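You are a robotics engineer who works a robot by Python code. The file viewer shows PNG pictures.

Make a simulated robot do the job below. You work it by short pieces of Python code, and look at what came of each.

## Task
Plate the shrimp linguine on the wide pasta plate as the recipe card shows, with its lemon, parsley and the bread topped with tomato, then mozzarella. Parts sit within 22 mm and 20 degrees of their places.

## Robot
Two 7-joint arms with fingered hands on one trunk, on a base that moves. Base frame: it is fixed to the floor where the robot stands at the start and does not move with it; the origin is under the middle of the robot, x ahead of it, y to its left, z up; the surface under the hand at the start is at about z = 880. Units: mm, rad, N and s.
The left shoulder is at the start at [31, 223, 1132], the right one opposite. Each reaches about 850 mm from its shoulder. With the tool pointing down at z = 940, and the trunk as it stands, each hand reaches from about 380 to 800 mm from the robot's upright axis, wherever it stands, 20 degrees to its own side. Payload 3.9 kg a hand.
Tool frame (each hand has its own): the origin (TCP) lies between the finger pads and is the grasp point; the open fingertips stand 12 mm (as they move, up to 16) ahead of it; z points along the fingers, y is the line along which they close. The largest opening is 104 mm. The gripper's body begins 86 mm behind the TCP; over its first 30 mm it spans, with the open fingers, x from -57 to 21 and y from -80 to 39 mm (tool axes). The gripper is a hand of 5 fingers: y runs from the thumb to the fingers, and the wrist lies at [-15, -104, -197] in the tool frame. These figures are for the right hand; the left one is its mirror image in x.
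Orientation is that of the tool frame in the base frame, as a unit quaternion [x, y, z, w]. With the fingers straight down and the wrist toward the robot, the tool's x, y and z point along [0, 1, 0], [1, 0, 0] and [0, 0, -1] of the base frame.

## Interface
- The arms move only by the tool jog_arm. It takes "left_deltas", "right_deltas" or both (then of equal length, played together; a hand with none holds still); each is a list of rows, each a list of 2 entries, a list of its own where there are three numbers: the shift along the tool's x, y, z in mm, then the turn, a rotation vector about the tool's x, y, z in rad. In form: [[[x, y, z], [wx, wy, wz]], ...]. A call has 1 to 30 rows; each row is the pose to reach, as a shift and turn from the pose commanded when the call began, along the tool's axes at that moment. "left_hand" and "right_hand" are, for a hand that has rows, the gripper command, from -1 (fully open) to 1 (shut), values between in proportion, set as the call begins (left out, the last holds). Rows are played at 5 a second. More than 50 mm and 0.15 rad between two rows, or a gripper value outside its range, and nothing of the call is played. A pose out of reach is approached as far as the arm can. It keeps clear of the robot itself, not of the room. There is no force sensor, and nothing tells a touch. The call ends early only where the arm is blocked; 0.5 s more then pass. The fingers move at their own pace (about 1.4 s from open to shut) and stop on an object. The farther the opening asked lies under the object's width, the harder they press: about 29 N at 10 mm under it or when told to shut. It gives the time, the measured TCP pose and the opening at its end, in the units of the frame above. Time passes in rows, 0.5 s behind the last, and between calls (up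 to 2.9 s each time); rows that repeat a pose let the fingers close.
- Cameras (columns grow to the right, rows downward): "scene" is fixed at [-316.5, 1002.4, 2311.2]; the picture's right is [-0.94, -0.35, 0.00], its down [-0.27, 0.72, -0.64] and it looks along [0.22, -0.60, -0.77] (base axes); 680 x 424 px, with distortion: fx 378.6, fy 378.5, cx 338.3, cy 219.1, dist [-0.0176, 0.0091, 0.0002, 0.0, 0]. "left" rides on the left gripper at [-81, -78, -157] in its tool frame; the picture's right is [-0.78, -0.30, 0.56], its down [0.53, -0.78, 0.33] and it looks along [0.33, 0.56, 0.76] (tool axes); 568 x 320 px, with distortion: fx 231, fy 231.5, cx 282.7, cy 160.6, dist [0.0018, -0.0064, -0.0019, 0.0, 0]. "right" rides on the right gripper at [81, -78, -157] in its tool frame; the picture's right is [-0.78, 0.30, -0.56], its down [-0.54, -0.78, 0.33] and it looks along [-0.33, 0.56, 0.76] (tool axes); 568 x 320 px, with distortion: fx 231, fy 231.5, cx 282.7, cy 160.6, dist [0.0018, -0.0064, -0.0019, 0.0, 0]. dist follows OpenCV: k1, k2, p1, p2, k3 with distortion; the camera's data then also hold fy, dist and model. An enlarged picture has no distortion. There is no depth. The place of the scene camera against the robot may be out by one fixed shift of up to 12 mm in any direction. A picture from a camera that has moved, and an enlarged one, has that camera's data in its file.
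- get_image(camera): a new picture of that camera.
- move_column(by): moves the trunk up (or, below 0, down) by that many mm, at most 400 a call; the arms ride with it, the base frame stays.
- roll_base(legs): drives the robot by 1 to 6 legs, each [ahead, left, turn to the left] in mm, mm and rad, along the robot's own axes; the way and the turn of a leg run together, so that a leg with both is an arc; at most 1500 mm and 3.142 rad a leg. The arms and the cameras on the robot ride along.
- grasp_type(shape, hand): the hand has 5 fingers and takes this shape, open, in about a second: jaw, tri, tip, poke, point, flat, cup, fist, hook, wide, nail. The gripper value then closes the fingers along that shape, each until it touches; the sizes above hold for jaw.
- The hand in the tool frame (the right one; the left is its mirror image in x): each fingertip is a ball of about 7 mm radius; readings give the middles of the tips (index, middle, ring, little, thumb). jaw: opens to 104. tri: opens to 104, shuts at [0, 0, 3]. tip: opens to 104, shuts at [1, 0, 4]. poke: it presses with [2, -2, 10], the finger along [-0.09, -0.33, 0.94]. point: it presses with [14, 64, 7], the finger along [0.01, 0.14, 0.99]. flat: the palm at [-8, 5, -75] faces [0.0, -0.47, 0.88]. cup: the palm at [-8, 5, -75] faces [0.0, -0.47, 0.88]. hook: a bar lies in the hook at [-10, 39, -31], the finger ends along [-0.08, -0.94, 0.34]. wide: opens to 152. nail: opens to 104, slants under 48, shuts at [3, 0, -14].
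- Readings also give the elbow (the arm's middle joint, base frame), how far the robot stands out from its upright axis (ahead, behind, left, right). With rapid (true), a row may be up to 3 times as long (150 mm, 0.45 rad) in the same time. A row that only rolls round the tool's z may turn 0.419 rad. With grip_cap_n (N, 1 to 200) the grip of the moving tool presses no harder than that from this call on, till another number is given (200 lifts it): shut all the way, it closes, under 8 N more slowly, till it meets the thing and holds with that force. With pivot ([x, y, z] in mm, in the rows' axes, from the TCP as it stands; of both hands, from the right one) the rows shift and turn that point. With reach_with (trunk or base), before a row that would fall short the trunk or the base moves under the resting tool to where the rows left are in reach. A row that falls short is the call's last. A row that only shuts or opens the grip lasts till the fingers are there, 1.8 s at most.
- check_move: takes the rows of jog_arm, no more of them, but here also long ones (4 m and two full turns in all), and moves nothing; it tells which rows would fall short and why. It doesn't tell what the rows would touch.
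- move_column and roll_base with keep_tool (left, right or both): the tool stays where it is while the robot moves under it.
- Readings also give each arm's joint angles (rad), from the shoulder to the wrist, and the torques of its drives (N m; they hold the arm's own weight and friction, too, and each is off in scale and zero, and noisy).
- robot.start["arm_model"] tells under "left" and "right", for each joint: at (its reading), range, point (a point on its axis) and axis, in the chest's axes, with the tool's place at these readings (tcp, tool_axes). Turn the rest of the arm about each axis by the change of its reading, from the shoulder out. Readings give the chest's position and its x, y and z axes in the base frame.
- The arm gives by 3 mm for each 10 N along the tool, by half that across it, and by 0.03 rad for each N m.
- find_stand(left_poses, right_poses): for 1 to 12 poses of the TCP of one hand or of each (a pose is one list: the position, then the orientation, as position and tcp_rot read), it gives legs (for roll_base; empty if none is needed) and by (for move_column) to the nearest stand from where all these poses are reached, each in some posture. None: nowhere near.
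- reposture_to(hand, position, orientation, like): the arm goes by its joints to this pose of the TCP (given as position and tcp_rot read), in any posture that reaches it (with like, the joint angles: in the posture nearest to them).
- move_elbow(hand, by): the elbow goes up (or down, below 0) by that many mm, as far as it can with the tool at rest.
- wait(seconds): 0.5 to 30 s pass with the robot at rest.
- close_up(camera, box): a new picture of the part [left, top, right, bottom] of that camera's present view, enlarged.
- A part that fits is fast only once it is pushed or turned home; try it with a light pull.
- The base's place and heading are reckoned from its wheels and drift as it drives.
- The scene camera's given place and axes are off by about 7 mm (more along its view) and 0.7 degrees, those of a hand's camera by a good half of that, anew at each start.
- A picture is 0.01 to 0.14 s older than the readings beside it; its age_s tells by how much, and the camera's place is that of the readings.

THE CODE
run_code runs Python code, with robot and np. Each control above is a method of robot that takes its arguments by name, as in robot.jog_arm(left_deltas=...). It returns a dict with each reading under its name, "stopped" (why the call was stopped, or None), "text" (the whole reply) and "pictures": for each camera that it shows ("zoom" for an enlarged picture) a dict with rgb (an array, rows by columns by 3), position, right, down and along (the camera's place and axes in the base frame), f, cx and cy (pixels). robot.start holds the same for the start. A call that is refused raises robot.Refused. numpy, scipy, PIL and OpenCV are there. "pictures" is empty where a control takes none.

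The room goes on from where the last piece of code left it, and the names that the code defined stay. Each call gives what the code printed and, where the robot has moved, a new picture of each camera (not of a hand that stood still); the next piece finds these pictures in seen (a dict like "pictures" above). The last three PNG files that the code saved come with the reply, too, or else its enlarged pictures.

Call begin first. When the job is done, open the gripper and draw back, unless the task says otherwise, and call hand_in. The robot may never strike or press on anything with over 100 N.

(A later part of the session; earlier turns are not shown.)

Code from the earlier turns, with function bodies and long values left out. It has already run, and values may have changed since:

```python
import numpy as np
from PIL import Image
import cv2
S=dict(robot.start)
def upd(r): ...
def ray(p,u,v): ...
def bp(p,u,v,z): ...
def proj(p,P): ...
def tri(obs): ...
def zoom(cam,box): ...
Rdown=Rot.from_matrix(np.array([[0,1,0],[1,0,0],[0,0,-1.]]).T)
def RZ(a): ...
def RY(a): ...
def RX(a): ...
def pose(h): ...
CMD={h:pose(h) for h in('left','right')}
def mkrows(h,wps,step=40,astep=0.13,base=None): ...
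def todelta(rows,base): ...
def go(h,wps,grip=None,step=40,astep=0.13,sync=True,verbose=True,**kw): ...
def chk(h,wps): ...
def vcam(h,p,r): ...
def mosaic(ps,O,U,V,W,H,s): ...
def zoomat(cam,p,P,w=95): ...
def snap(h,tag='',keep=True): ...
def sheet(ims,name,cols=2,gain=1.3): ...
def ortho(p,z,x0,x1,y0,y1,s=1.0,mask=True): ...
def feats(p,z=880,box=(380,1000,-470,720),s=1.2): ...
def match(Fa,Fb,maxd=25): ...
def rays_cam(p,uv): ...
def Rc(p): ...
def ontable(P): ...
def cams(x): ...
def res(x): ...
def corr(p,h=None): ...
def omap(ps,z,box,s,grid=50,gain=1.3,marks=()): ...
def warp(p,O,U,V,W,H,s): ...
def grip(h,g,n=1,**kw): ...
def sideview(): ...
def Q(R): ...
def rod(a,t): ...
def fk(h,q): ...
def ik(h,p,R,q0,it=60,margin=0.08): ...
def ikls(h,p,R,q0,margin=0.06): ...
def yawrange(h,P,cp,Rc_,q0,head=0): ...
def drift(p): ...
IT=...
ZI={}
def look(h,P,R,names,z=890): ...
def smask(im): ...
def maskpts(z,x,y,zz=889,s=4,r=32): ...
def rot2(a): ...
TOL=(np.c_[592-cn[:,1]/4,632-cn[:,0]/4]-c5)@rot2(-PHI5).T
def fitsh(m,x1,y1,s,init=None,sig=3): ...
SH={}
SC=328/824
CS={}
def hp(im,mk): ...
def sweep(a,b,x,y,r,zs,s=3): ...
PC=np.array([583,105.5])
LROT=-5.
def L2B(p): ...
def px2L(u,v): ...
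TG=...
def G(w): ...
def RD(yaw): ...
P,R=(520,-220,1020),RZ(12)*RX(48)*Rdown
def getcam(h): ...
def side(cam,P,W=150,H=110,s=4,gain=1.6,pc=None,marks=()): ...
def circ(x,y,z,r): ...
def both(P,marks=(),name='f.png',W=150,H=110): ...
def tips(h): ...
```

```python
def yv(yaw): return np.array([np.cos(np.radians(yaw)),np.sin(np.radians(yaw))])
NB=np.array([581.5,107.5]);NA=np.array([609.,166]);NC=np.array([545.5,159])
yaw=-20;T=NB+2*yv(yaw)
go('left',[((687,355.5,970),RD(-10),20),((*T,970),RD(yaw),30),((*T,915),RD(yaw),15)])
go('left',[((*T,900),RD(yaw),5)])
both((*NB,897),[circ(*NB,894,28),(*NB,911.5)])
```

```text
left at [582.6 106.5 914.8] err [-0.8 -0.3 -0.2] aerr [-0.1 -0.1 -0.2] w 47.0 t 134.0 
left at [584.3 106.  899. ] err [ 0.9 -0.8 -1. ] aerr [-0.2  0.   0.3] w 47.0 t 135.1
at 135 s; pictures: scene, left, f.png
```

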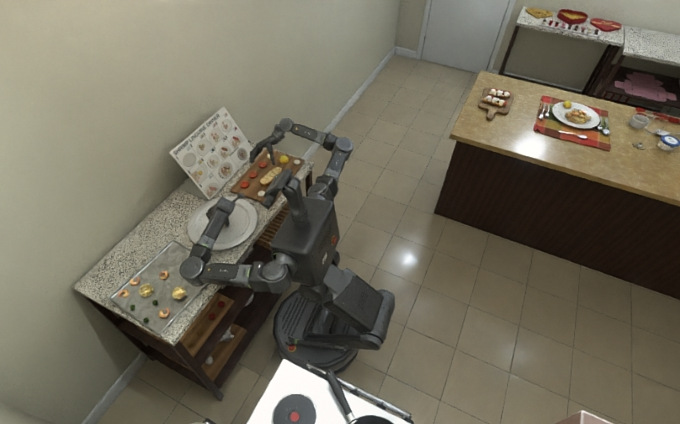

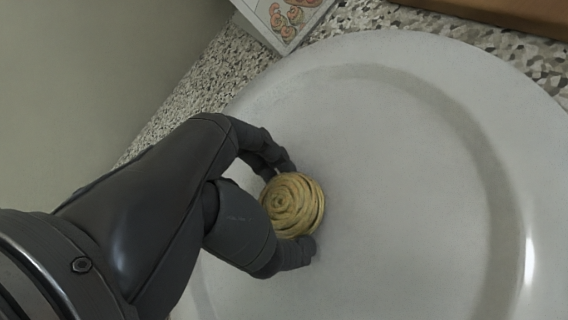

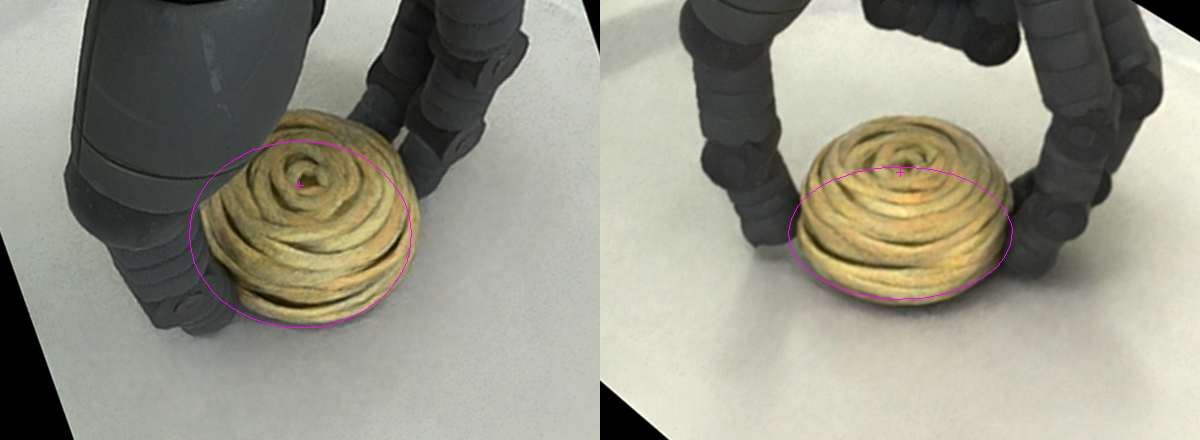

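```python
go('left',[((*T,898),RD(yaw),5)],sync=False)
grip('left',G(70),2);print(S['left_grip_width'],S['left_fingertips'])
go('left',[((*T,915),RD(yaw),8),((*T,975),RD(yaw),25)],sync=False)
both((*NB,897),[circ(*NB,892,28),(*NB,909)])
```

```text
left at [583.7 107.3 899.5] err [0.3 0.5 1.5] aerr [-0.1 -0.1  0.2] w 47.0 t 135.8 
71.4 [[-9.4, 42.5, 4.1], [9.1, 46.4, 3.2], [25.3, -6.0, -57.0], [36.0, -7.7, -62.8], [0.0, -43.0, 2.7]]
left at [582.9 107.4 975.4] err [-0.5  0.6  0.4] aerr [-0.2  0.   0.2] w 70.1 t 139.2
at 139 s; pictures: scene, left, f.png
```

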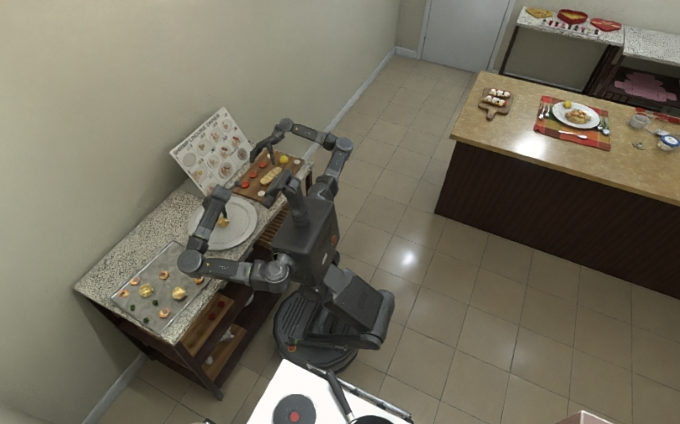

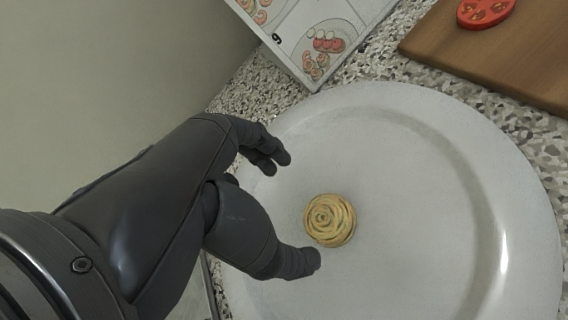

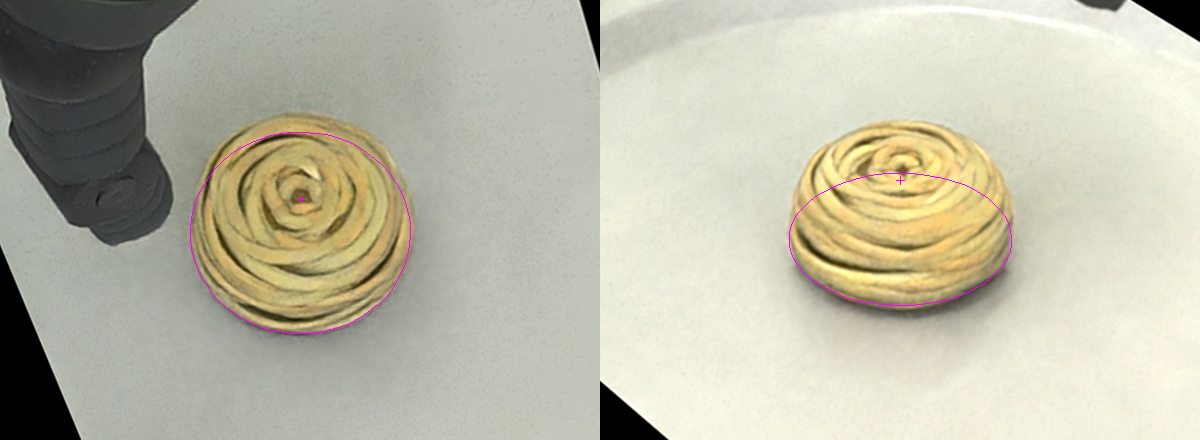

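```python
def hover(h,xy,z,yaw,w=None,ztr=985,R=None):
    R=R or RD(yaw);p,r=pose(h);wps=[]
    if p[2]<ztr-5: wps.append(((p[0],p[1],ztr),r,25))
    wps+= [((*xy,ztr),R,35),((*xy,z),R,18)]
    go(h,wps,grip=None if w is None else G(w),verbose=False,astep=0.11)
    upd(robot.wait(seconds=0.5))
def down(h,xy,z,yaw,st=6,R=None,sync=True):
    R=R or RD(yaw)
    go(h,[((*xy,z),R,st),((*xy,z),R)],sync=sync)
def close(h,cap):
    grip(h,1,1,grip_cap_n=cap);grip(h,1,2);print('closed',S[h+'_grip_width'],np.array(S[h+'_fingertips'])[[0,1,4]].tolist())
def up(h,dz=45,st=7):
    p,r=CMD[h];go(h,[(p+[0,0,14],r,st),(p+[0,0,dz],r,16)],sync=False)
def release(h,w,dz=70):
    grip(h,G(w),2);print('open',S[h+'_grip_width'],np.array(S[h+'_fingertips'])[[0,1,4]].tolist());up(h,dz)
N3=(690.5,541.7)
hover('left',N3,925,-10,74);down('left',N3,896,-10)
a=side('left',(*N3,895),marks=[circ(*N3,890,28),(*N3,907.5)],gain=1.3)
close('left',5);up('left',44)
b=side('left',(*N3,935),marks=[circ(*N3,934,28),(*N3,951.5)],gain=1.3)
sheet([a,b],'f.png',2,1)
```

```text
left at [690.6 542.4 895.8] err [ 0.1  0.7 -0.2] aerr [0.3 0.1 0. ] w 73.6 t 145.3 
closed 47.6 [[-8.1, 29.3, 3.8], [8.9, 29.6, 4.9], [-0.3, -34.4, 3.4]]
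left at [691.1 543.1 940.3] err [0.6 1.4 0.3] aerr [0.3 0.1 0. ] w 47.3 t 148.8
at 149 s; pictures: scene, left, f.png
```

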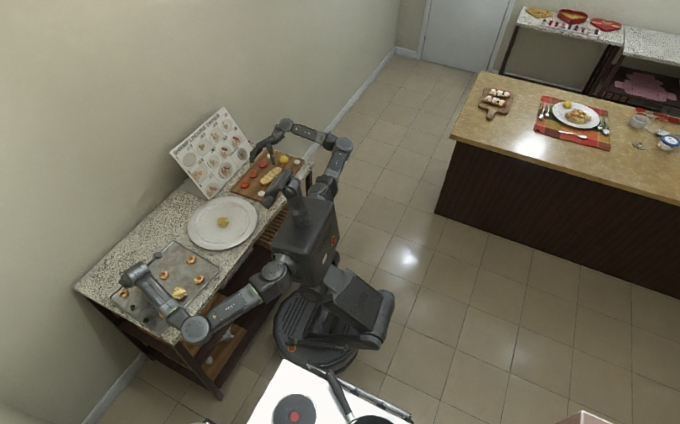

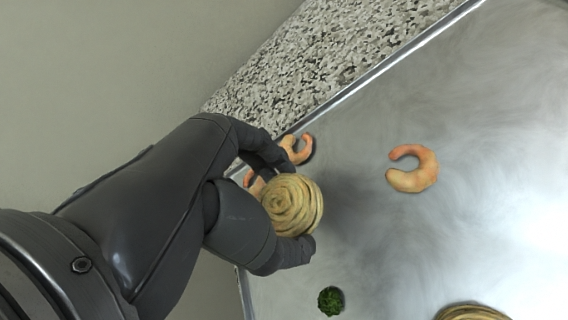

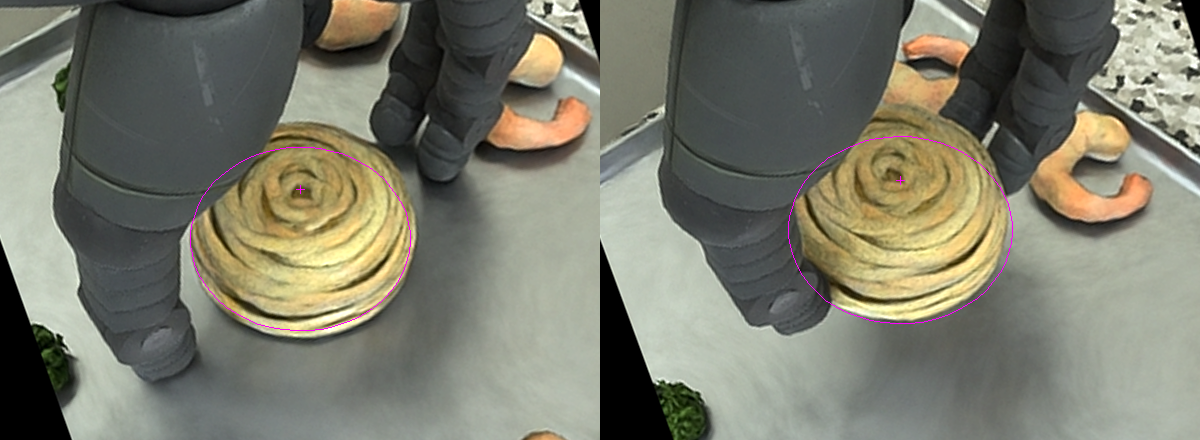

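```python
yaw=-25;T=NA+2*yv(yaw)
hover('left',T,930,yaw);down('left',T,897.7,yaw,5)
release('left',70)
a=side('left',(*NA,897),marks=[circ(*NA,892,28),(*NA,909.5)],gain=1.3)
N2=(555.5,502.5)
hover('left',N2,925,40,74);down('left',N2,896,40)
b=side('left',(*N2,895),marks=[circ(*N2,890,28),(*N2,907.5)],gain=1.3)
close('left',5);up('left',44)
c=side('left',(*N2,935),marks=[circ(*N2,934,28),(*N2,951.5)],gain=1.3)
sheet([a,b,c],'f.png',3,1);print(S['left_joint angles'])
```

```text
left at [609.3 164.9 899.1] err [-1.5 -0.3  1.4] aerr [-0.2 -0.4  0.1] w 47.2 t 155.1 
open 68.8 [[-8.0, 40.7, 3.3], [9.2, 38.2, 2.9], [-0.1, -42.1, 3.0]]
left at [610.4 164.5 966.8] err [-0.4 -0.7 -0.9] aerr [-0.  -0.4 -0. ] w 71.5 t 158.5 
left at [555.7 504.3 896.5] err [0.2 1.8 0.5] aerr [ 0.1 -0.2  0.2] w 75.4 t 164.1 
closed 47.5 [[-9.4, 28.7, 3.7], [9.1, 29.3, 2.8], [0.5, -34.6, 3.6]]
left at [554.1 501.6 941.7] err [-1.4 -0.9  1.7] aerr [ 0.1 -0.2  0.2] w 47.4 t 167.8 
[1.588, 1.18, -1.213, 2.142, 1.0, -1.815, 1.504]
at 168 s; pictures: scene, left, f.png
```

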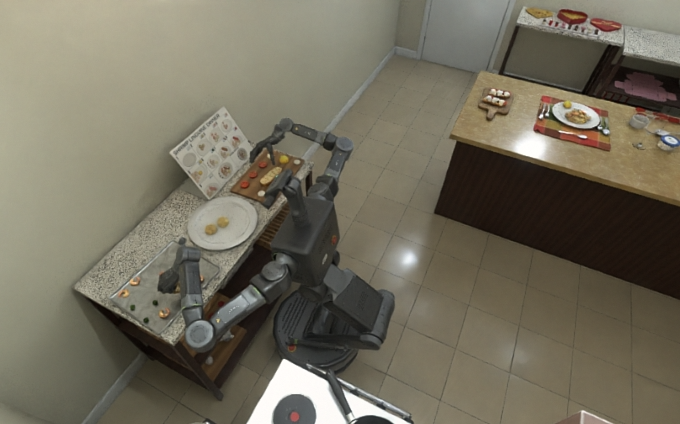

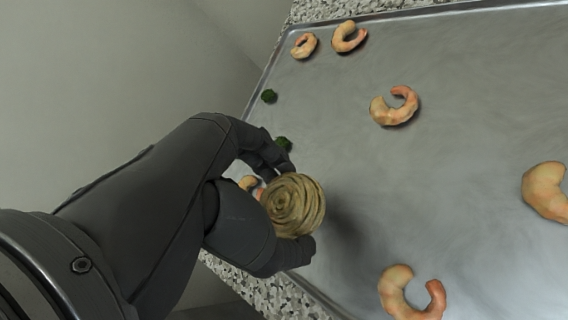

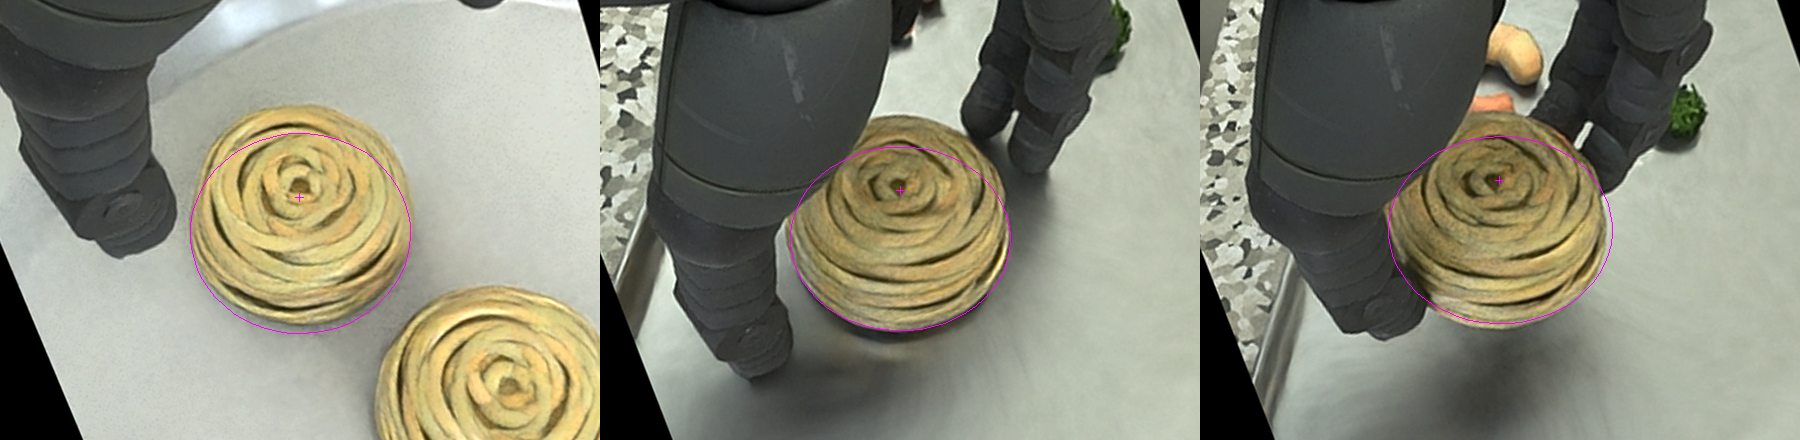

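```python
yaw=60;T=NC+2*yv(yaw)
r=chk('left',[((*N2,985),RD(40)),((*T,985),RD(yaw)),((*T,898),RD(yaw))])
if 'every row is in reach' in r['text']:
    hover('left',T,935,yaw);down('left',T,897.7,yaw,5)
    release('left',70,90)
    IT['nA']=NA;IT['nB']=NB;IT['nC']=NC
    for k in('nA','nB','nC'): ZI[k]=[]
    p1=look('left',(660,230,1000),RD(0),['nA','nB','nC'],905)
    p2=look('left',(580,200,1000),RD(10),['nA','nB','nC'],905)
    ims=[omap([ZI[n][k]],910,(IT[n][0]-40,IT[n][0]+40,IT[n][1]-40,IT[n][1]+40),4,grid=10,gain=1.1,marks=[IT[n]]) for k in(0,1) for n in('nA','nB','nC')]
    sheet(ims,'f.png',3,1)
```

```text
every row is in reach
left fingertips at the last pose, as now bent (base frame): [[569.0, 183.0, 894.0], [554.0, 192.0, 894.0], [522.0, 170.0, 961.0], [512.0, 176.0, 967.0], [530.0, 133.0, 895.0]]
left at [546.7 160.6 899. ] err [ 0.2 -0.1  1.3] aerr [ 0.   0.1 -0. ] w 46.6 t 173.9 
open 71.2 [[-8.8, 42.5, 4.8], [8.6, 40.7, 4.1], [-0.6, -42.6, 2.7]]
left at [546.3 160.9 987.3] err [-0.2  0.2 -0.4] aerr [-0.3  0.1 -0. ] w 71.9 t 177.5 
left at [ 659.2  230.8 1001.5] err [-0.8  0.8  1.5] aerr [ 0.4 -0.1 -0.2] w 71.9 t 179.8 
left at [ 579.7  199.5 1001. ] err [-0.3 -0.5  1. ] aerr [-0.3 -0.   0.1] w 71.9 t 181.6
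at 182 s; pictures: scene, left, f.png
```

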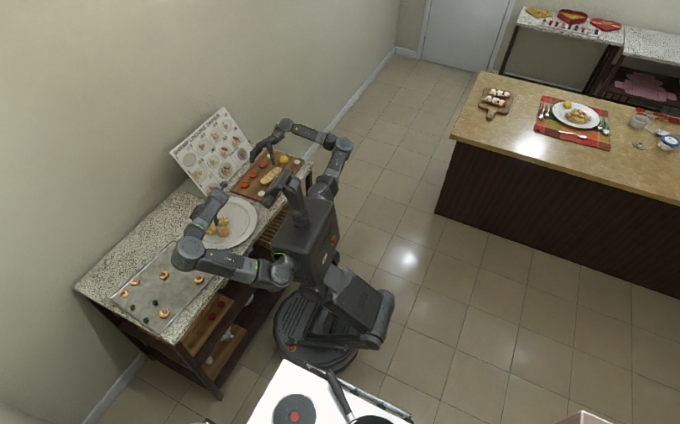

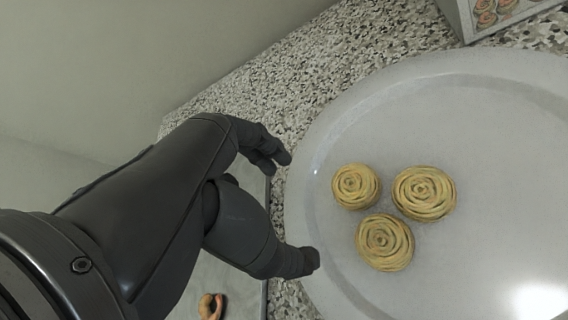

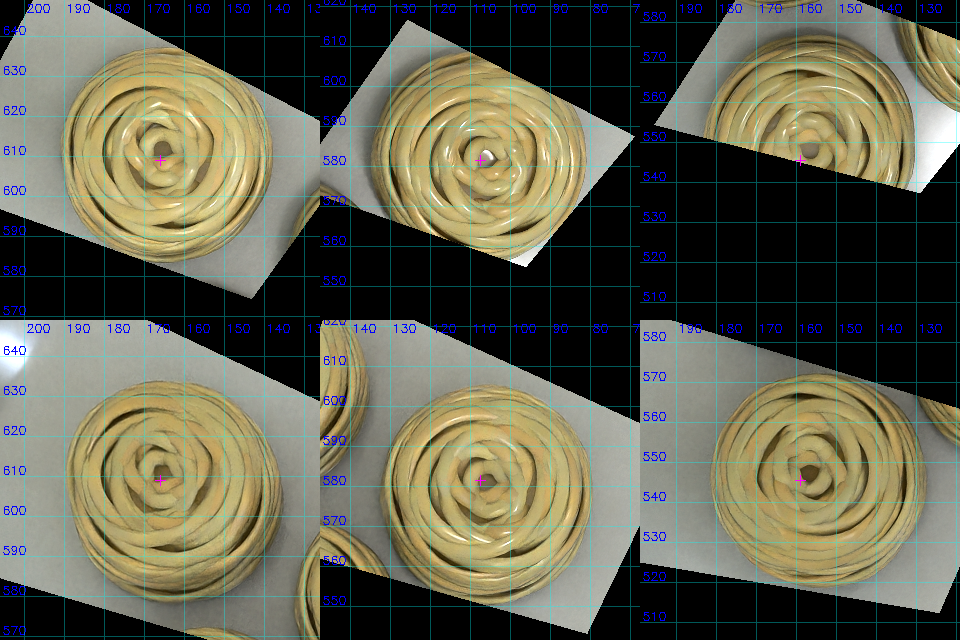

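```python
NA=np.array([611,165.3]);NB=np.array([581.8,106]);NC=np.array([547.3,157])
def pinch(rel):
    a=yv(rel);b=yv(rel+90);s=TOL@a;t=TOL@b
    hi=s>s.max()-1.0;lo=s<s.min()+1.0
    mid=(s.max()+s.min())/2;lat=(t[hi].mean()+t[lo].mean())/2
    return mid*a+lat*b,s.max()-s.min(),t[hi].mean()-t[lo].mean()
for rel in range(30,140,10): print(rel,*[np.round(v,1) for v in pinch(rel)])
p=look('left',(790,640,1010),RZ(20)*Rdown,[]);print(p['position'])
zz=[corr(zoomat('left',p,(785,555,890),200),'left')]
def shmarks(im,st,box,s,col=(255,0,255)):
    P=TOL@rot2(st[2]).T+st[:2];cv2.polylines(im,[np.c_[(box[3]-P[:,1])*s,(box[1]-P[:,0])*s].round().astype(np.int32)],True,col,1)
box=(735,835,470,650)
im=omap(zz,890,box,6,grid=10,gain=1)
shmarks(im,SH['S1'],box,6);shmarks(im,SH['S2'],box,6)
Image.fromarray(im).save('f.png')
```

```text
30 [-2.   1.7] 40.4 4.1
40 [-1.3  0.8] 40.6 2.8
50 [-1.5  0.7] 40.9 2.9
60 [-0.9  0.6] 41.4 3.4
70 [-0.6  0.4] 42.5 3.4
80 [-0.1  0.1] 42.9 1.0
90 [-1.   0.3] 42.8 -0.9
100 [-0.3  0.4] 42.6 0.7
110 [0.8 0.6] 43.1 4.1
120 [1.  0.8] 43.3 1.1
130 [1.8 1.3] 43.5 -0.3
left at [ 789.8  638.8 1009.3] err [-0.2 -1.2 -0.7] aerr [-0.1  0.5 -0.2] w 71.9 t 185.2 
[ 744.2  542.  1165.1]
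at 186 s; pictures: scene, left, f.png
```

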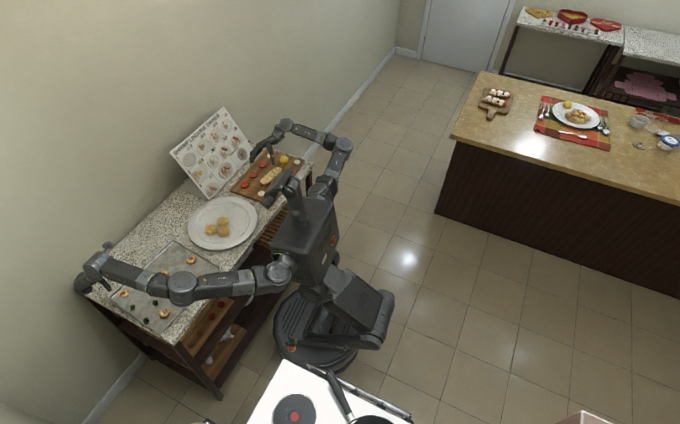

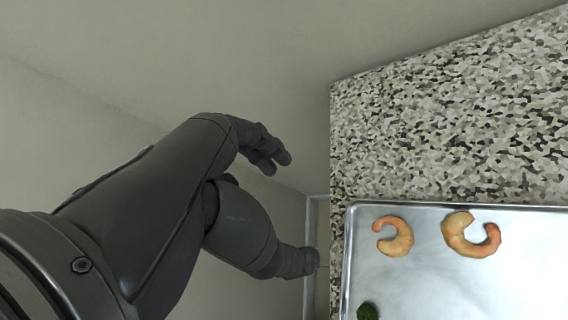

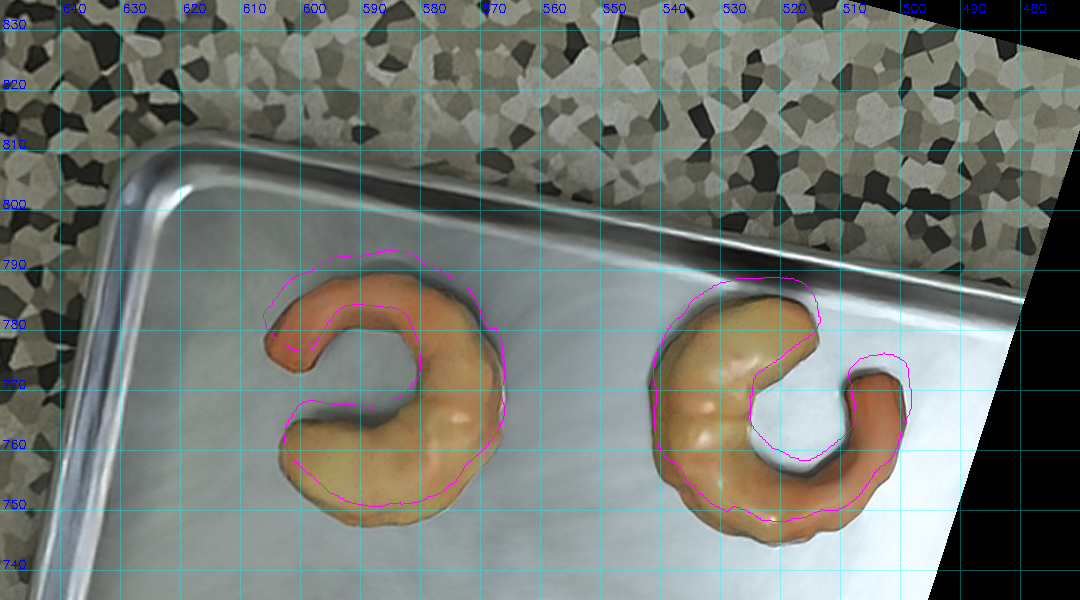

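```python
def meas_sh(h,st,z=889.5,show=None,r=34,s=5,mask=None):
    p=getcam(h);zc=corr(zoomat(h,p,(st[0],st[1],z),190),h)
    x,y=st[:2];im,mk=ortho(zc,z,x-r,x+r,y-r,y+r,s);im[~mk]=0
    m=smask(im) if mask is None else mask(im)
    f,sc_=fitsh(m,x+r,y+r,s,init=st[2])
    box=(x-r,x+r,y-r,y+r);o=omap([zc],z,box,s,grid=10,gain=1.2);shmarks(o,f,box,s)
    print('shrimp',f,round(sc_,2))
    return f,o
def shgrasp(st,yaw):
    off,w,_=pinch(yaw-st[2]);return st[:2]+rot2(st[2])@off
go('left',[((700,520,1000),RD(30))],verbose=False)
upd(robot.grasp_type(shape='tip',hand='left'))
yaw=70
hover('left',shgrasp(SH['S4'],yaw),925,yaw,58)
st,o=meas_sh('left',SH['S4']);g=shgrasp(st,yaw)
down('left',g,896,yaw)
print(tips('left')[[0,4]])
sheet([o,side('left',(*g,892),110,90,5,gain=1.3),side('right',(*g,892),110,90,5,gain=1.8)],'f.png',3,1)
```

```text
shrimp [606.4 342.9  -8.2] 0.98
left at [606.1 343.7 902.7] err [-0.3  0.7  6.7] aerr [-0.7 -0.2  0.3] w 59.0 t 193.2 
[[618.6 377.1 898.3]
 [592.4 308.7 899.6]]
at 193 s; pictures: scene, left, f.png
```

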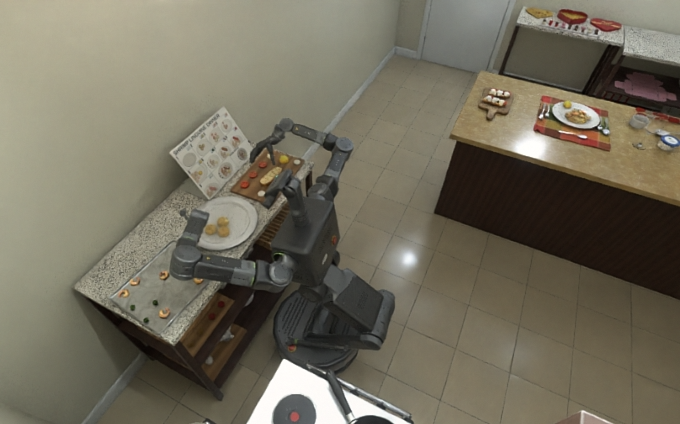

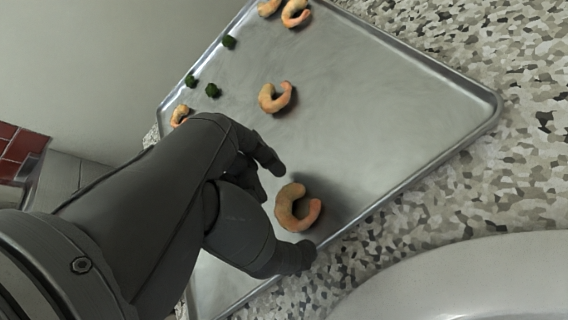

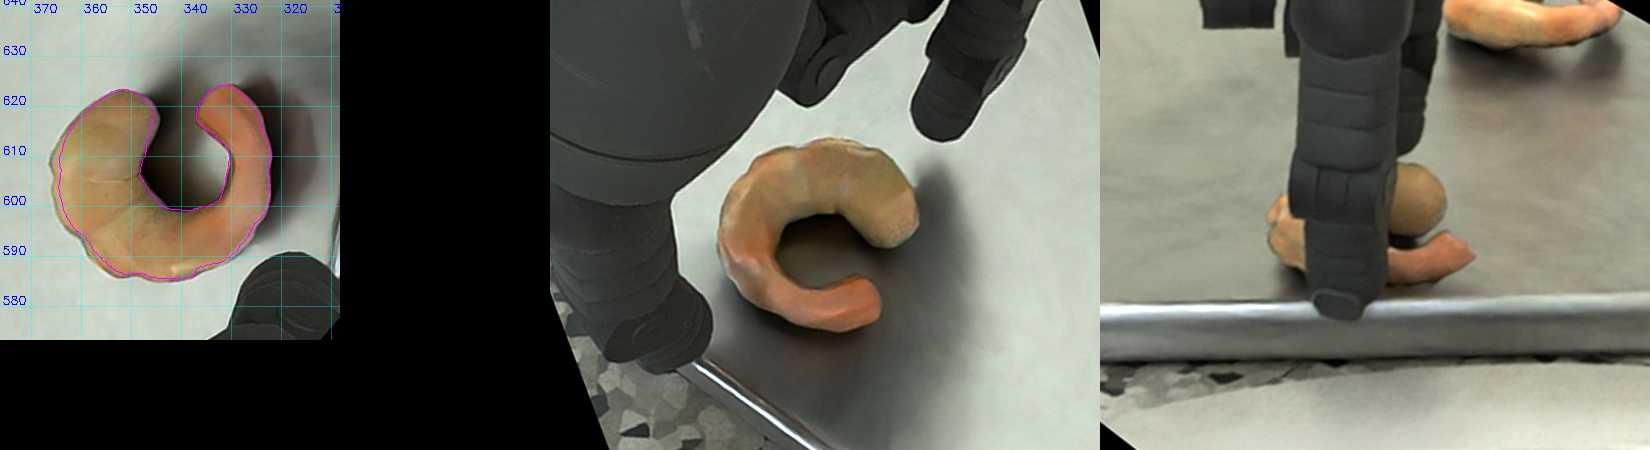

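```python
print(S['left_joint torques'])
p,r=CMD['left'];go('left',[(p+[0,0,30],r,10),(p+[0,0,80],r,20)],sync=False)
pa=look('left',(640,400,1020),RD(0),[]);pb=look('left',(580,500,1020),RD(0),[]);pc_=look('left',(640,700,1020),RD(10),[])
TRC=np.array([(748,279),(461,336),(527,688),(813,631)],float)
ims=[]
for p_ in (pa,pb,pc_):
    box=(440,840,250,720);im=omap([p_],892,box,1.4,grid=50,gain=1.1)
    cv2.polylines(im,[np.c_[(box[3]-TRC[:,1])*1.4,(box[1]-TRC[:,0])*1.4].round().astype(np.int32)],True,(255,0,255),1)
    for k in SH: shmarks(im,SH[k],box,1.4)
    ims.append(im)
sheet(ims,'f.png',3,1)
```

```text
[11.1, -0.6, 2.22, -0.61, 0.01, -0.08, 0.03]
left at [606.2 343.1 977.8] err [-0.2  0.1  1.8] aerr [-0.  -0.2  0.2] w 59.8 t 194.8 
left at [ 641.3  401.1 1021.2] err [1.3 1.1 1.2] aerr [ 0.2  0.2 -0.3] w 59.9 t 197.2 
left at [ 578.6  501.  1018.6] err [-1.4  1.  -1.4] aerr [-0.2 -0.1 -0. ] w 59.9 t 199.1 
left at [ 640.5  698.5 1020.7] err [ 0.5 -1.5  0.7] aerr [ 0.2 -0.1 -0.3] w 59.9 t 201.5
at 202 s; pictures: scene, left, f.png
```

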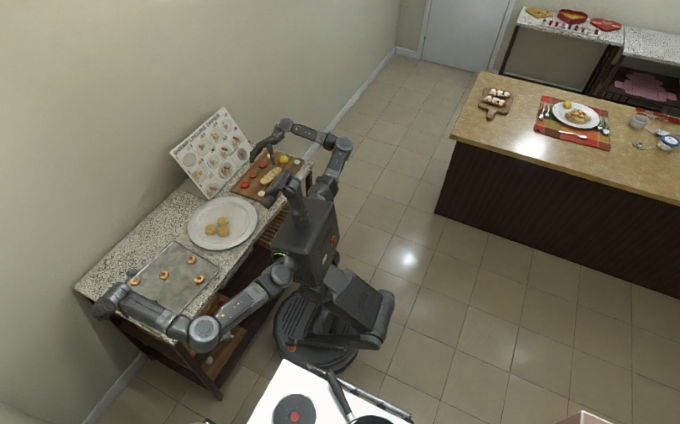

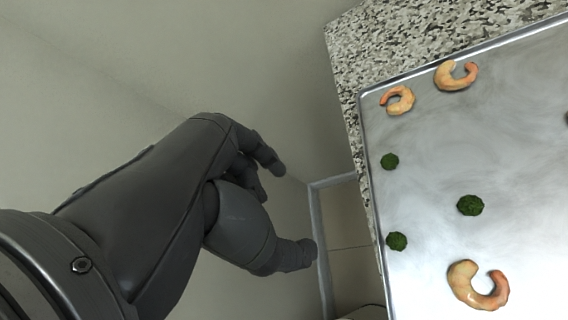

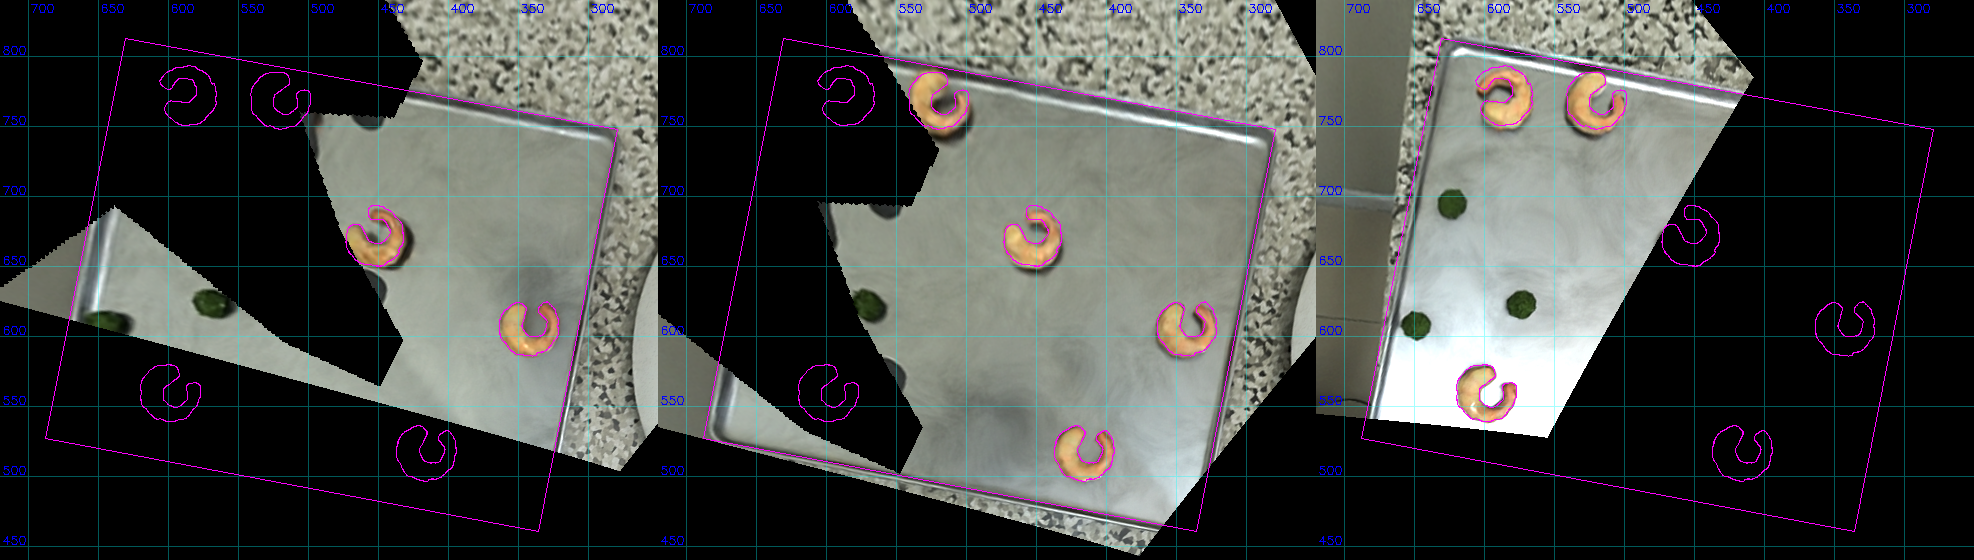

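```python
SH['S4']=np.array([606.6,342.7,-9]);SH['S1']=np.array([770.5,587.3,88.7]);SH['S2']=np.array([767,520.5,-48.5])
def rimd(P): return cv2.pointPolygonTest(TRC.astype(np.float32),(float(P[0]),float(P[1])),True)
for n,st in SH.items():
    print(n,st,'rim',round(rimd(st),1),[(rel,int(round(st[2]+rel)),round(min(rimd(st[:2]+s*33*yv(st[2]+rel)) for s in(1,-1))-12)) for rel in range(35,140,10)])
PS={'P1':np.array([696.5,623.3]),'P2':np.array([623.3,573.5]),'P3':np.array([608.5,649.3])}
for n,P in PS.items(): print(n,round(rimd(P),1),[(a,round(min(rimd(P+s*23*yv(a)) for s in(1,-1))-12)) for a in range(-50,50,10)])
```

```text
S1 [770.5 587.3  88.7] rim 33.9 [(35, 124, -1), (45, 134, -5), (55, 144, -8), (65, 154, -10), (75, 164, -11), (85, 174, -11), (95, 184, -10), (105, 194, -8), (115, 204, -5), (125, 214, -2), (135, 224, 3)]
S2 [767.  520.5 -48.5] rim 25.2 [(35, -14, -20), (45, -4, -20), (55, 6, -18), (65, 16, -16), (75, 26, -13), (85, 36, -9), (95, 46, -5), (105, 56, 0), (115, 66, 6), (125, 76, 11), (135, 86, 9)]
S3 [671.7 452.7  33.1] rim 106.6 [(35, 68, 88), (45, 78, 94), (55, 88, 90), (65, 98, 84), (75, 108, 79), (85, 118, 74), (95, 128, 70), (105, 138, 66), (115, 148, 64), (125, 158, 62), (135, 168, 62)]
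S4 [606.6 342.7  -9. ] rim 34.9 [(35, 26, 3), (45, 36, -1), (55, 46, -5), (65, 56, -7), (75, 66, -9), (85, 76, -10), (95, 86, -10), (105, 96, -9), (115, 106, -6), (125, 116, -3), (135, 126, 1)]
S5 [559.8 598.8 -48. ] rim 48.7 [(35, -13, 4), (45, -3, 4), (55, 7, 5), (65, 17, 7), (75, 27, 11), (85, 37, 14), (95, 47, 19), (105, 57, 24), (115, 67, 30), (125, 77, 35), (135, 87, 32)]
S6 [517.7 415.6 -21.3] rim 41.1 [(35, 14, -1), (45, 24, 2), (55, 34, 5), (65, 44, 10), (75, 54, 15), (85, 64, 20), (95, 74, 26), (105, 84, 27), (115, 94, 21), (125, 104, 15), (135, 114, 10)]
P1 30.3 [(-50, 4), (-40, 7), (-30, 11), (-20, 15), (-10, 18), (0, 14), (10, 10), (20, 6), (30, 3), (40, 0)]
P2 93.5 [(-50, 67), (-40, 70), (-30, 74), (-20, 78), (-10, 81), (0, 77), (10, 73), (20, 70), (30, 66), (40, 64)]
P3 22.0 [(-50, -4), (-40, -1), (-30, 3), (-20, 7), (-10, 10), (0, 6), (10, 2), (20, -2), (30, -5), (40, -8)]
at 202 s; pictures: none, as the robot has not moved
```

```python
def approach_sh(n,yaw,w=56,z=896):
    hover('left',shgrasp(SH[n],yaw),925,yaw,w)
    st,o=meas_sh('left',SH[n]);SH[n]=st;g=shgrasp(st,yaw)
    print('rim clearance',[round(rimd(t[:2]+g-pose('left')[0][:2])-12,1) for t in tips('left')[[0,4]]])
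    return g,o
yaw=35
g,o=approach_sh('S5',yaw)
down('left',g,896,yaw)
print(tips('left')[[0,4]])
sheet([o,side('left',(*g,892),110,90,5,gain=1.3),side('right',(*g,892),110,90,5,gain=1.8)],'f.png',3,1)
```

```text
shrimp [560.4 598.2 -48.3] 0.98
rim clearance [43.5, 11.8]
left at [558.8 598.6 897.9] err [-1.5  0.   1.9] aerr [-0.   0.2 -0. ] w 55.5 t 206.3 
[[587.4 619.1 894. ]
 [529.2 578.8 895.4]]
at 206 s; pictures: scene, left, f.png
```

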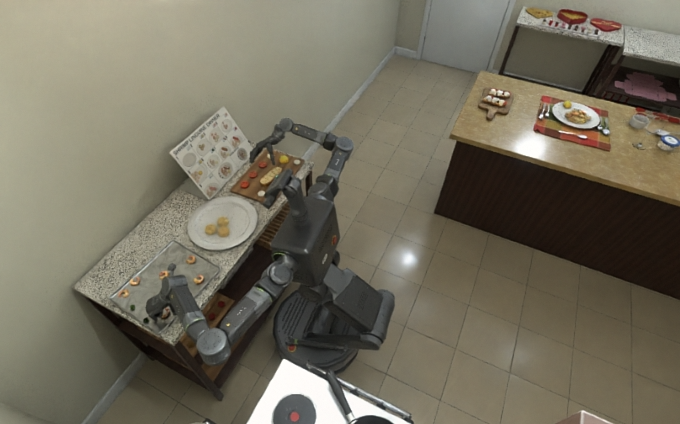

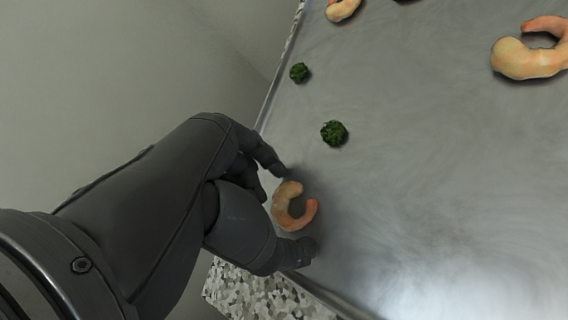

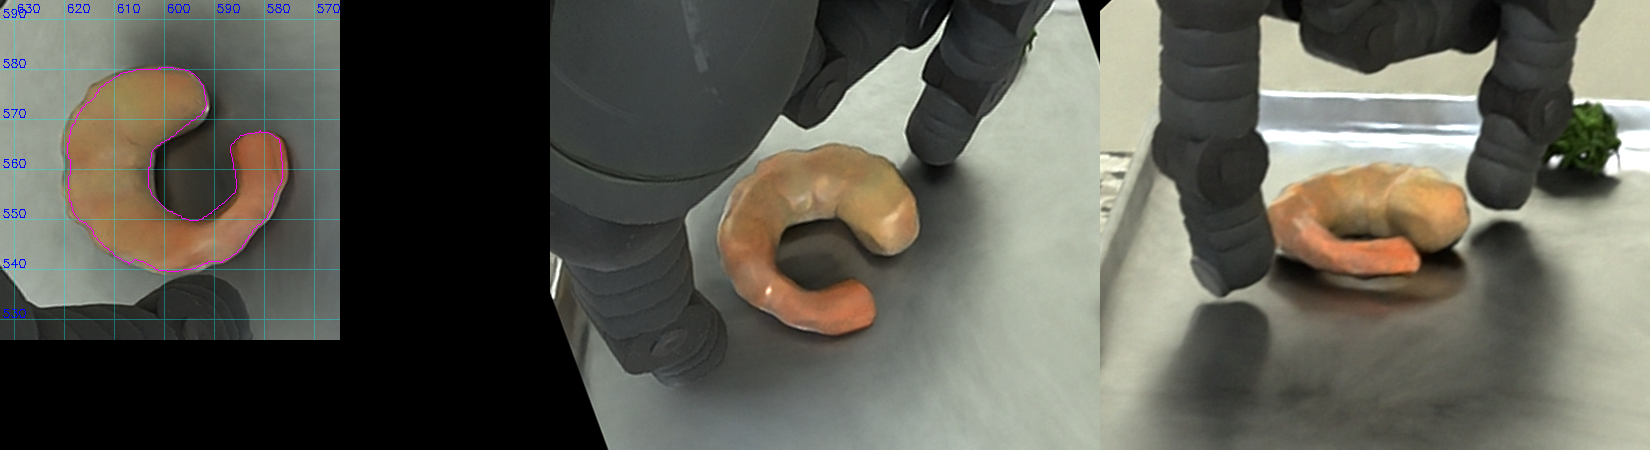

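```python
close('left',3);up('left',40,5)
p,r=pose('left');print(tips('left')[[0,4]])
st,o=meas_sh('left',SH['S5'],z=p[2]-6.5)
sheet([o,side('left',p-[0,0,4],110,90,5,gain=1.3),side('right',p-[0,0,4],110,90,5,gain=1.8)],'f.png',3,1)
```

```text
closed 36.8 [[-0.7, 25.8, 4.5], [8.8, -3.1, -52.8], [0.0, -26.6, 3.5]]
left at [559.4 598.2 936.6] err [-0.9 -0.4  0.6] aerr [-0.   0.2 -0. ] w 36.7 t 210.1 
[[580.9 612.4 932. ]
 [537.6 582.9 933.2]]
shrimp [559.2 596.7 -48.6] 0.93
at 210 s; pictures: scene, left, f.png
```

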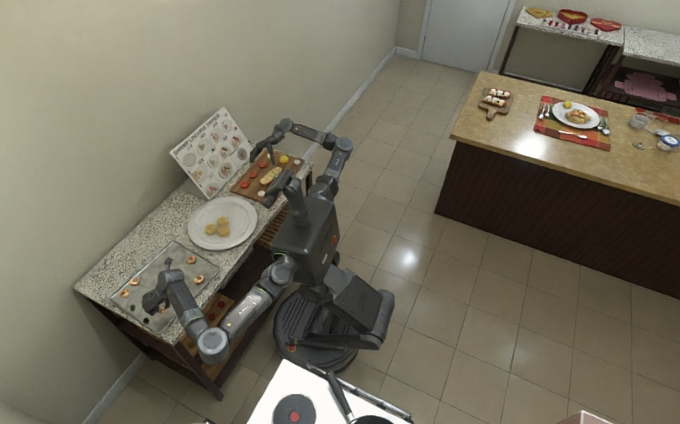

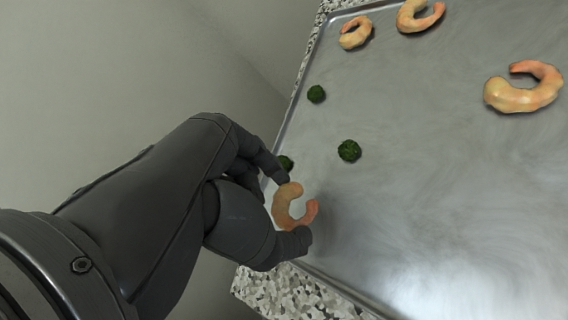

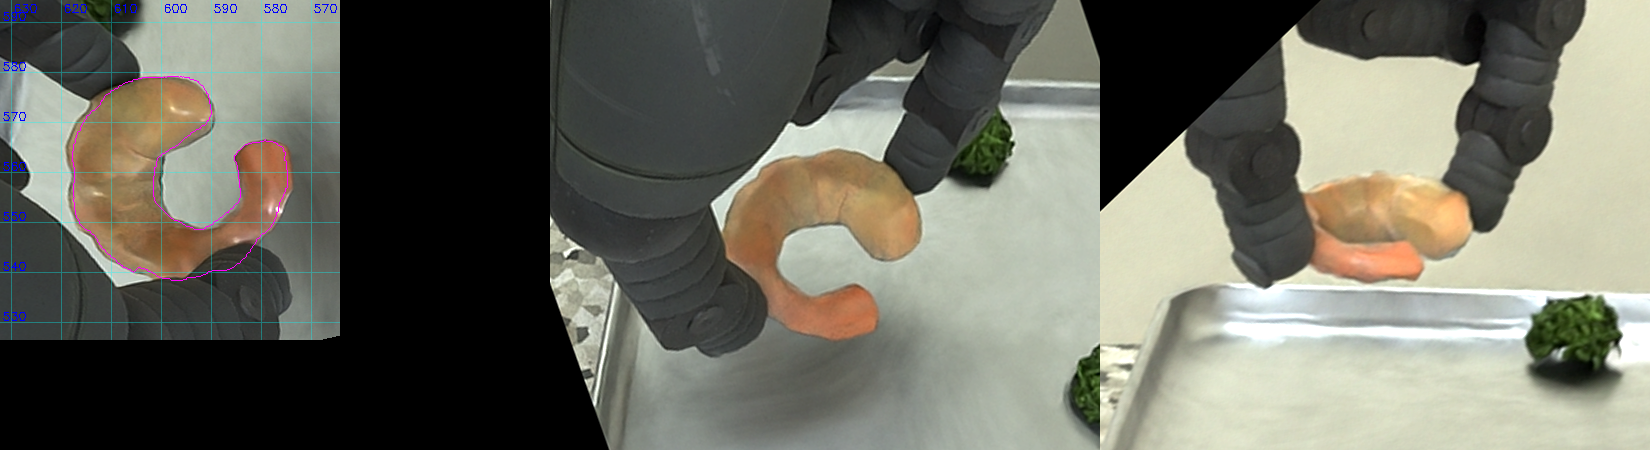

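```python
def yawof(r): v=r.apply([0,1,0]);return np.degrees(np.arctan2(v[1],v[0]))
def inhand(h,st):
    p,r=pose(h);y=yawof(r);return np.r_[rot2(-y)@(st[:2]-p[:2]),st[2]-y]
def placepose(ih,tg):
    y=(tg[2]-ih[2]+180)%360-180;return tg[:2]-rot2(y)@ih[:2],y
ih=inhand('left',st);print(ih)
def ontop(N,phi): return np.r_[N-1.5*yv(phi+130),phi]
tg=ontop(NC,-53.5);T,yaw=placepose(ih,tg);print(T,yaw)
hover('left',T,945,yaw);down('left',T,928,yaw,5)
sheet([side('left',(*NC,912),110,90,5,gain=1.3),side('right',(*NC,912),110,90,5,gain=1.5)],'f.png',3,1)
```

```text
[ -1.   -1.1 -83.6]
[547.3 157. ] 30.091104594166694
left at [547.4 156.7 927.8] err [ 0.1 -0.3 -0.2] aerr [ 0.4 -0.4  0.3] w 35.6 t 216.4
at 216 s; pictures: scene, left, f.png
```

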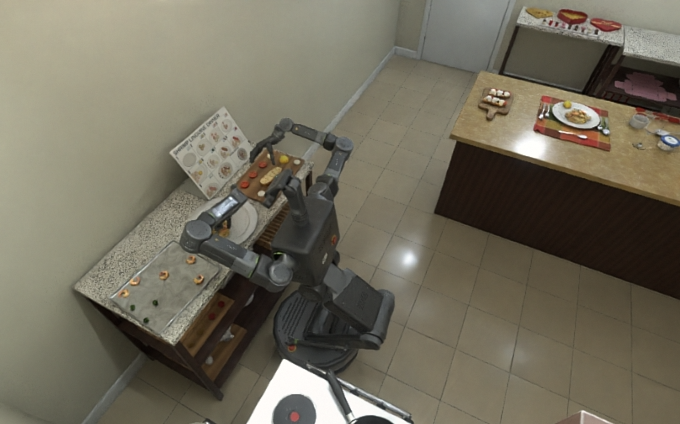

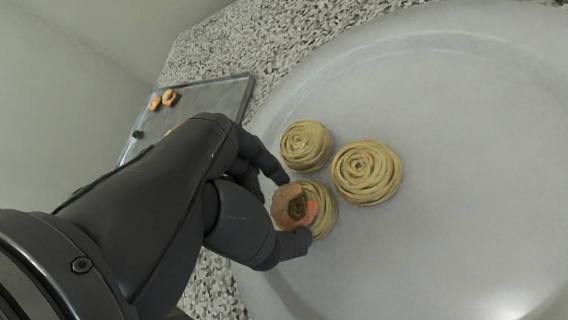

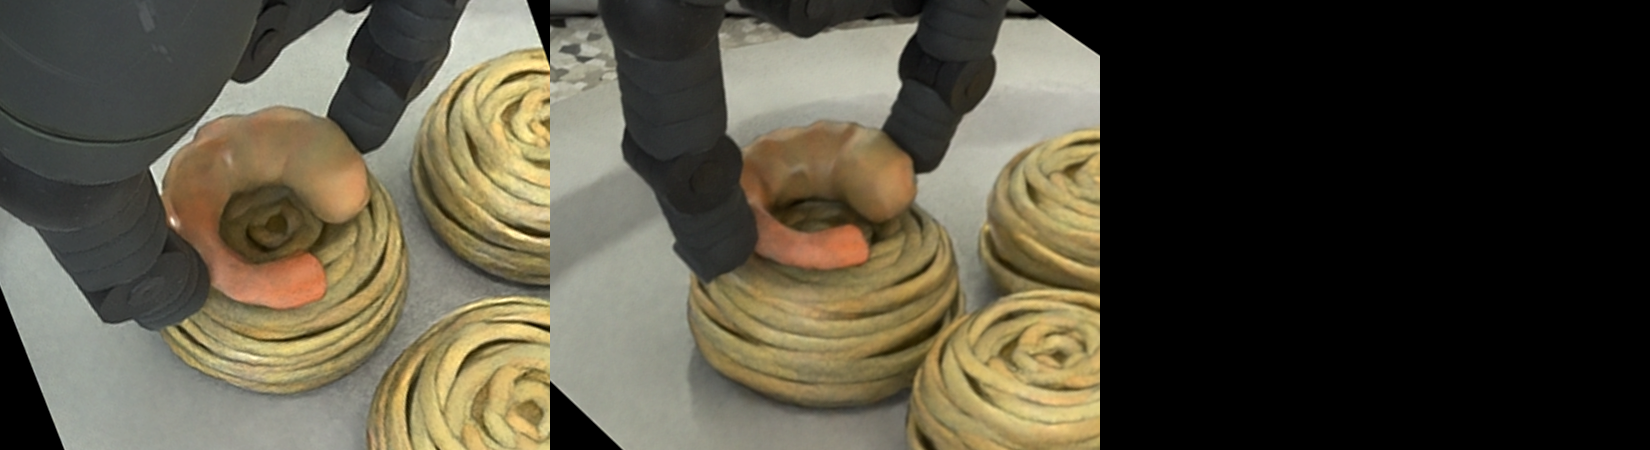

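```python
HB={'left':[250,170,356,230],'right':[212,170,318,230]}
def handzoom(h): return cv2.cvtColor(zoom(h,[240,155,382,235] if h=='left' else [186,155,328,235])['rgb'],cv2.COLOR_RGB2GRAY)
def flowat(a,b):
    return cv2.calcOpticalFlowFarneback(a,b,None,0.5,3,25,5,7,1.5,0)
def handpx(h,ptool):
    # pixel of a tool point in handzoom
    z=zoom(h,[240,155,382,235] if h=='left' else [186,155,328,235]);z=corr(z,h);p,r=pose(h)
    return z,proj(z,p+r.apply(ptool))
def lower_steps(h,dzs,ptool):
    z,uv=handpx(h,ptool);a=cv2.cvtColor(z['rgb'],cv2.COLOR_RGB2GRAY)
    for dz in dzs:
        p,r=CMD[h];go(h,[(p-[0,0,dz],r),(p-[0,0,dz],r)],sync=False,verbose=False)
        b=handzoom(h);f=flowat(a,b)
        print('cmd',round(CMD[h][0][2],1),'z',pose(h)[0][2],'flow px',[f[int(np.clip(v,0,a.shape[0]-1)),int(np.clip(u,0,a.shape[1]-1))].round(1).tolist() for u,v in uv],S[h+'_grip_width'],S[h+'_joint torques'])
pt=[[0,14,2],[12,4,2],[-10,-12,4]]
lower_steps('left',[1.5,1.5,1.2],pt)
sheet([side('left',(*NC,912),110,90,5,gain=1.3),side('right',(*NC,912),110,90,5,gain=1.5)],'f.png',2,1)
```

```text
cmd 926.5 z 927.2 flow px [[-0.0, 0.0], [0.10000000149011612, -0.0], [-0.20000000298023224, 1.2999999523162842]] 36.0 [13.23, 0.99, 4.81, -2.51, -0.58, -0.34, 0.0]
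cmd 925.0 z 926.7 flow px [[-0.4000000059604645, -0.30000001192092896], [-0.20000000298023224, 0.10000000149011612], [-2.299999952316284, 0.4000000059604645]] 36.1 [12.42, 1.2, 4.34, -1.85, -0.34, -0.21, 0.03]
cmd 923.8 z 926.4 flow px [[-0.5, -0.5], [-0.4000000059604645, 0.0], [-3.5999999046325684, -0.10000000149011612]] 36.4 [12.27, 0.94, 4.19, -1.67, -0.24, -0.17, 0.0]
at 218 s; pictures: scene, f.png
```

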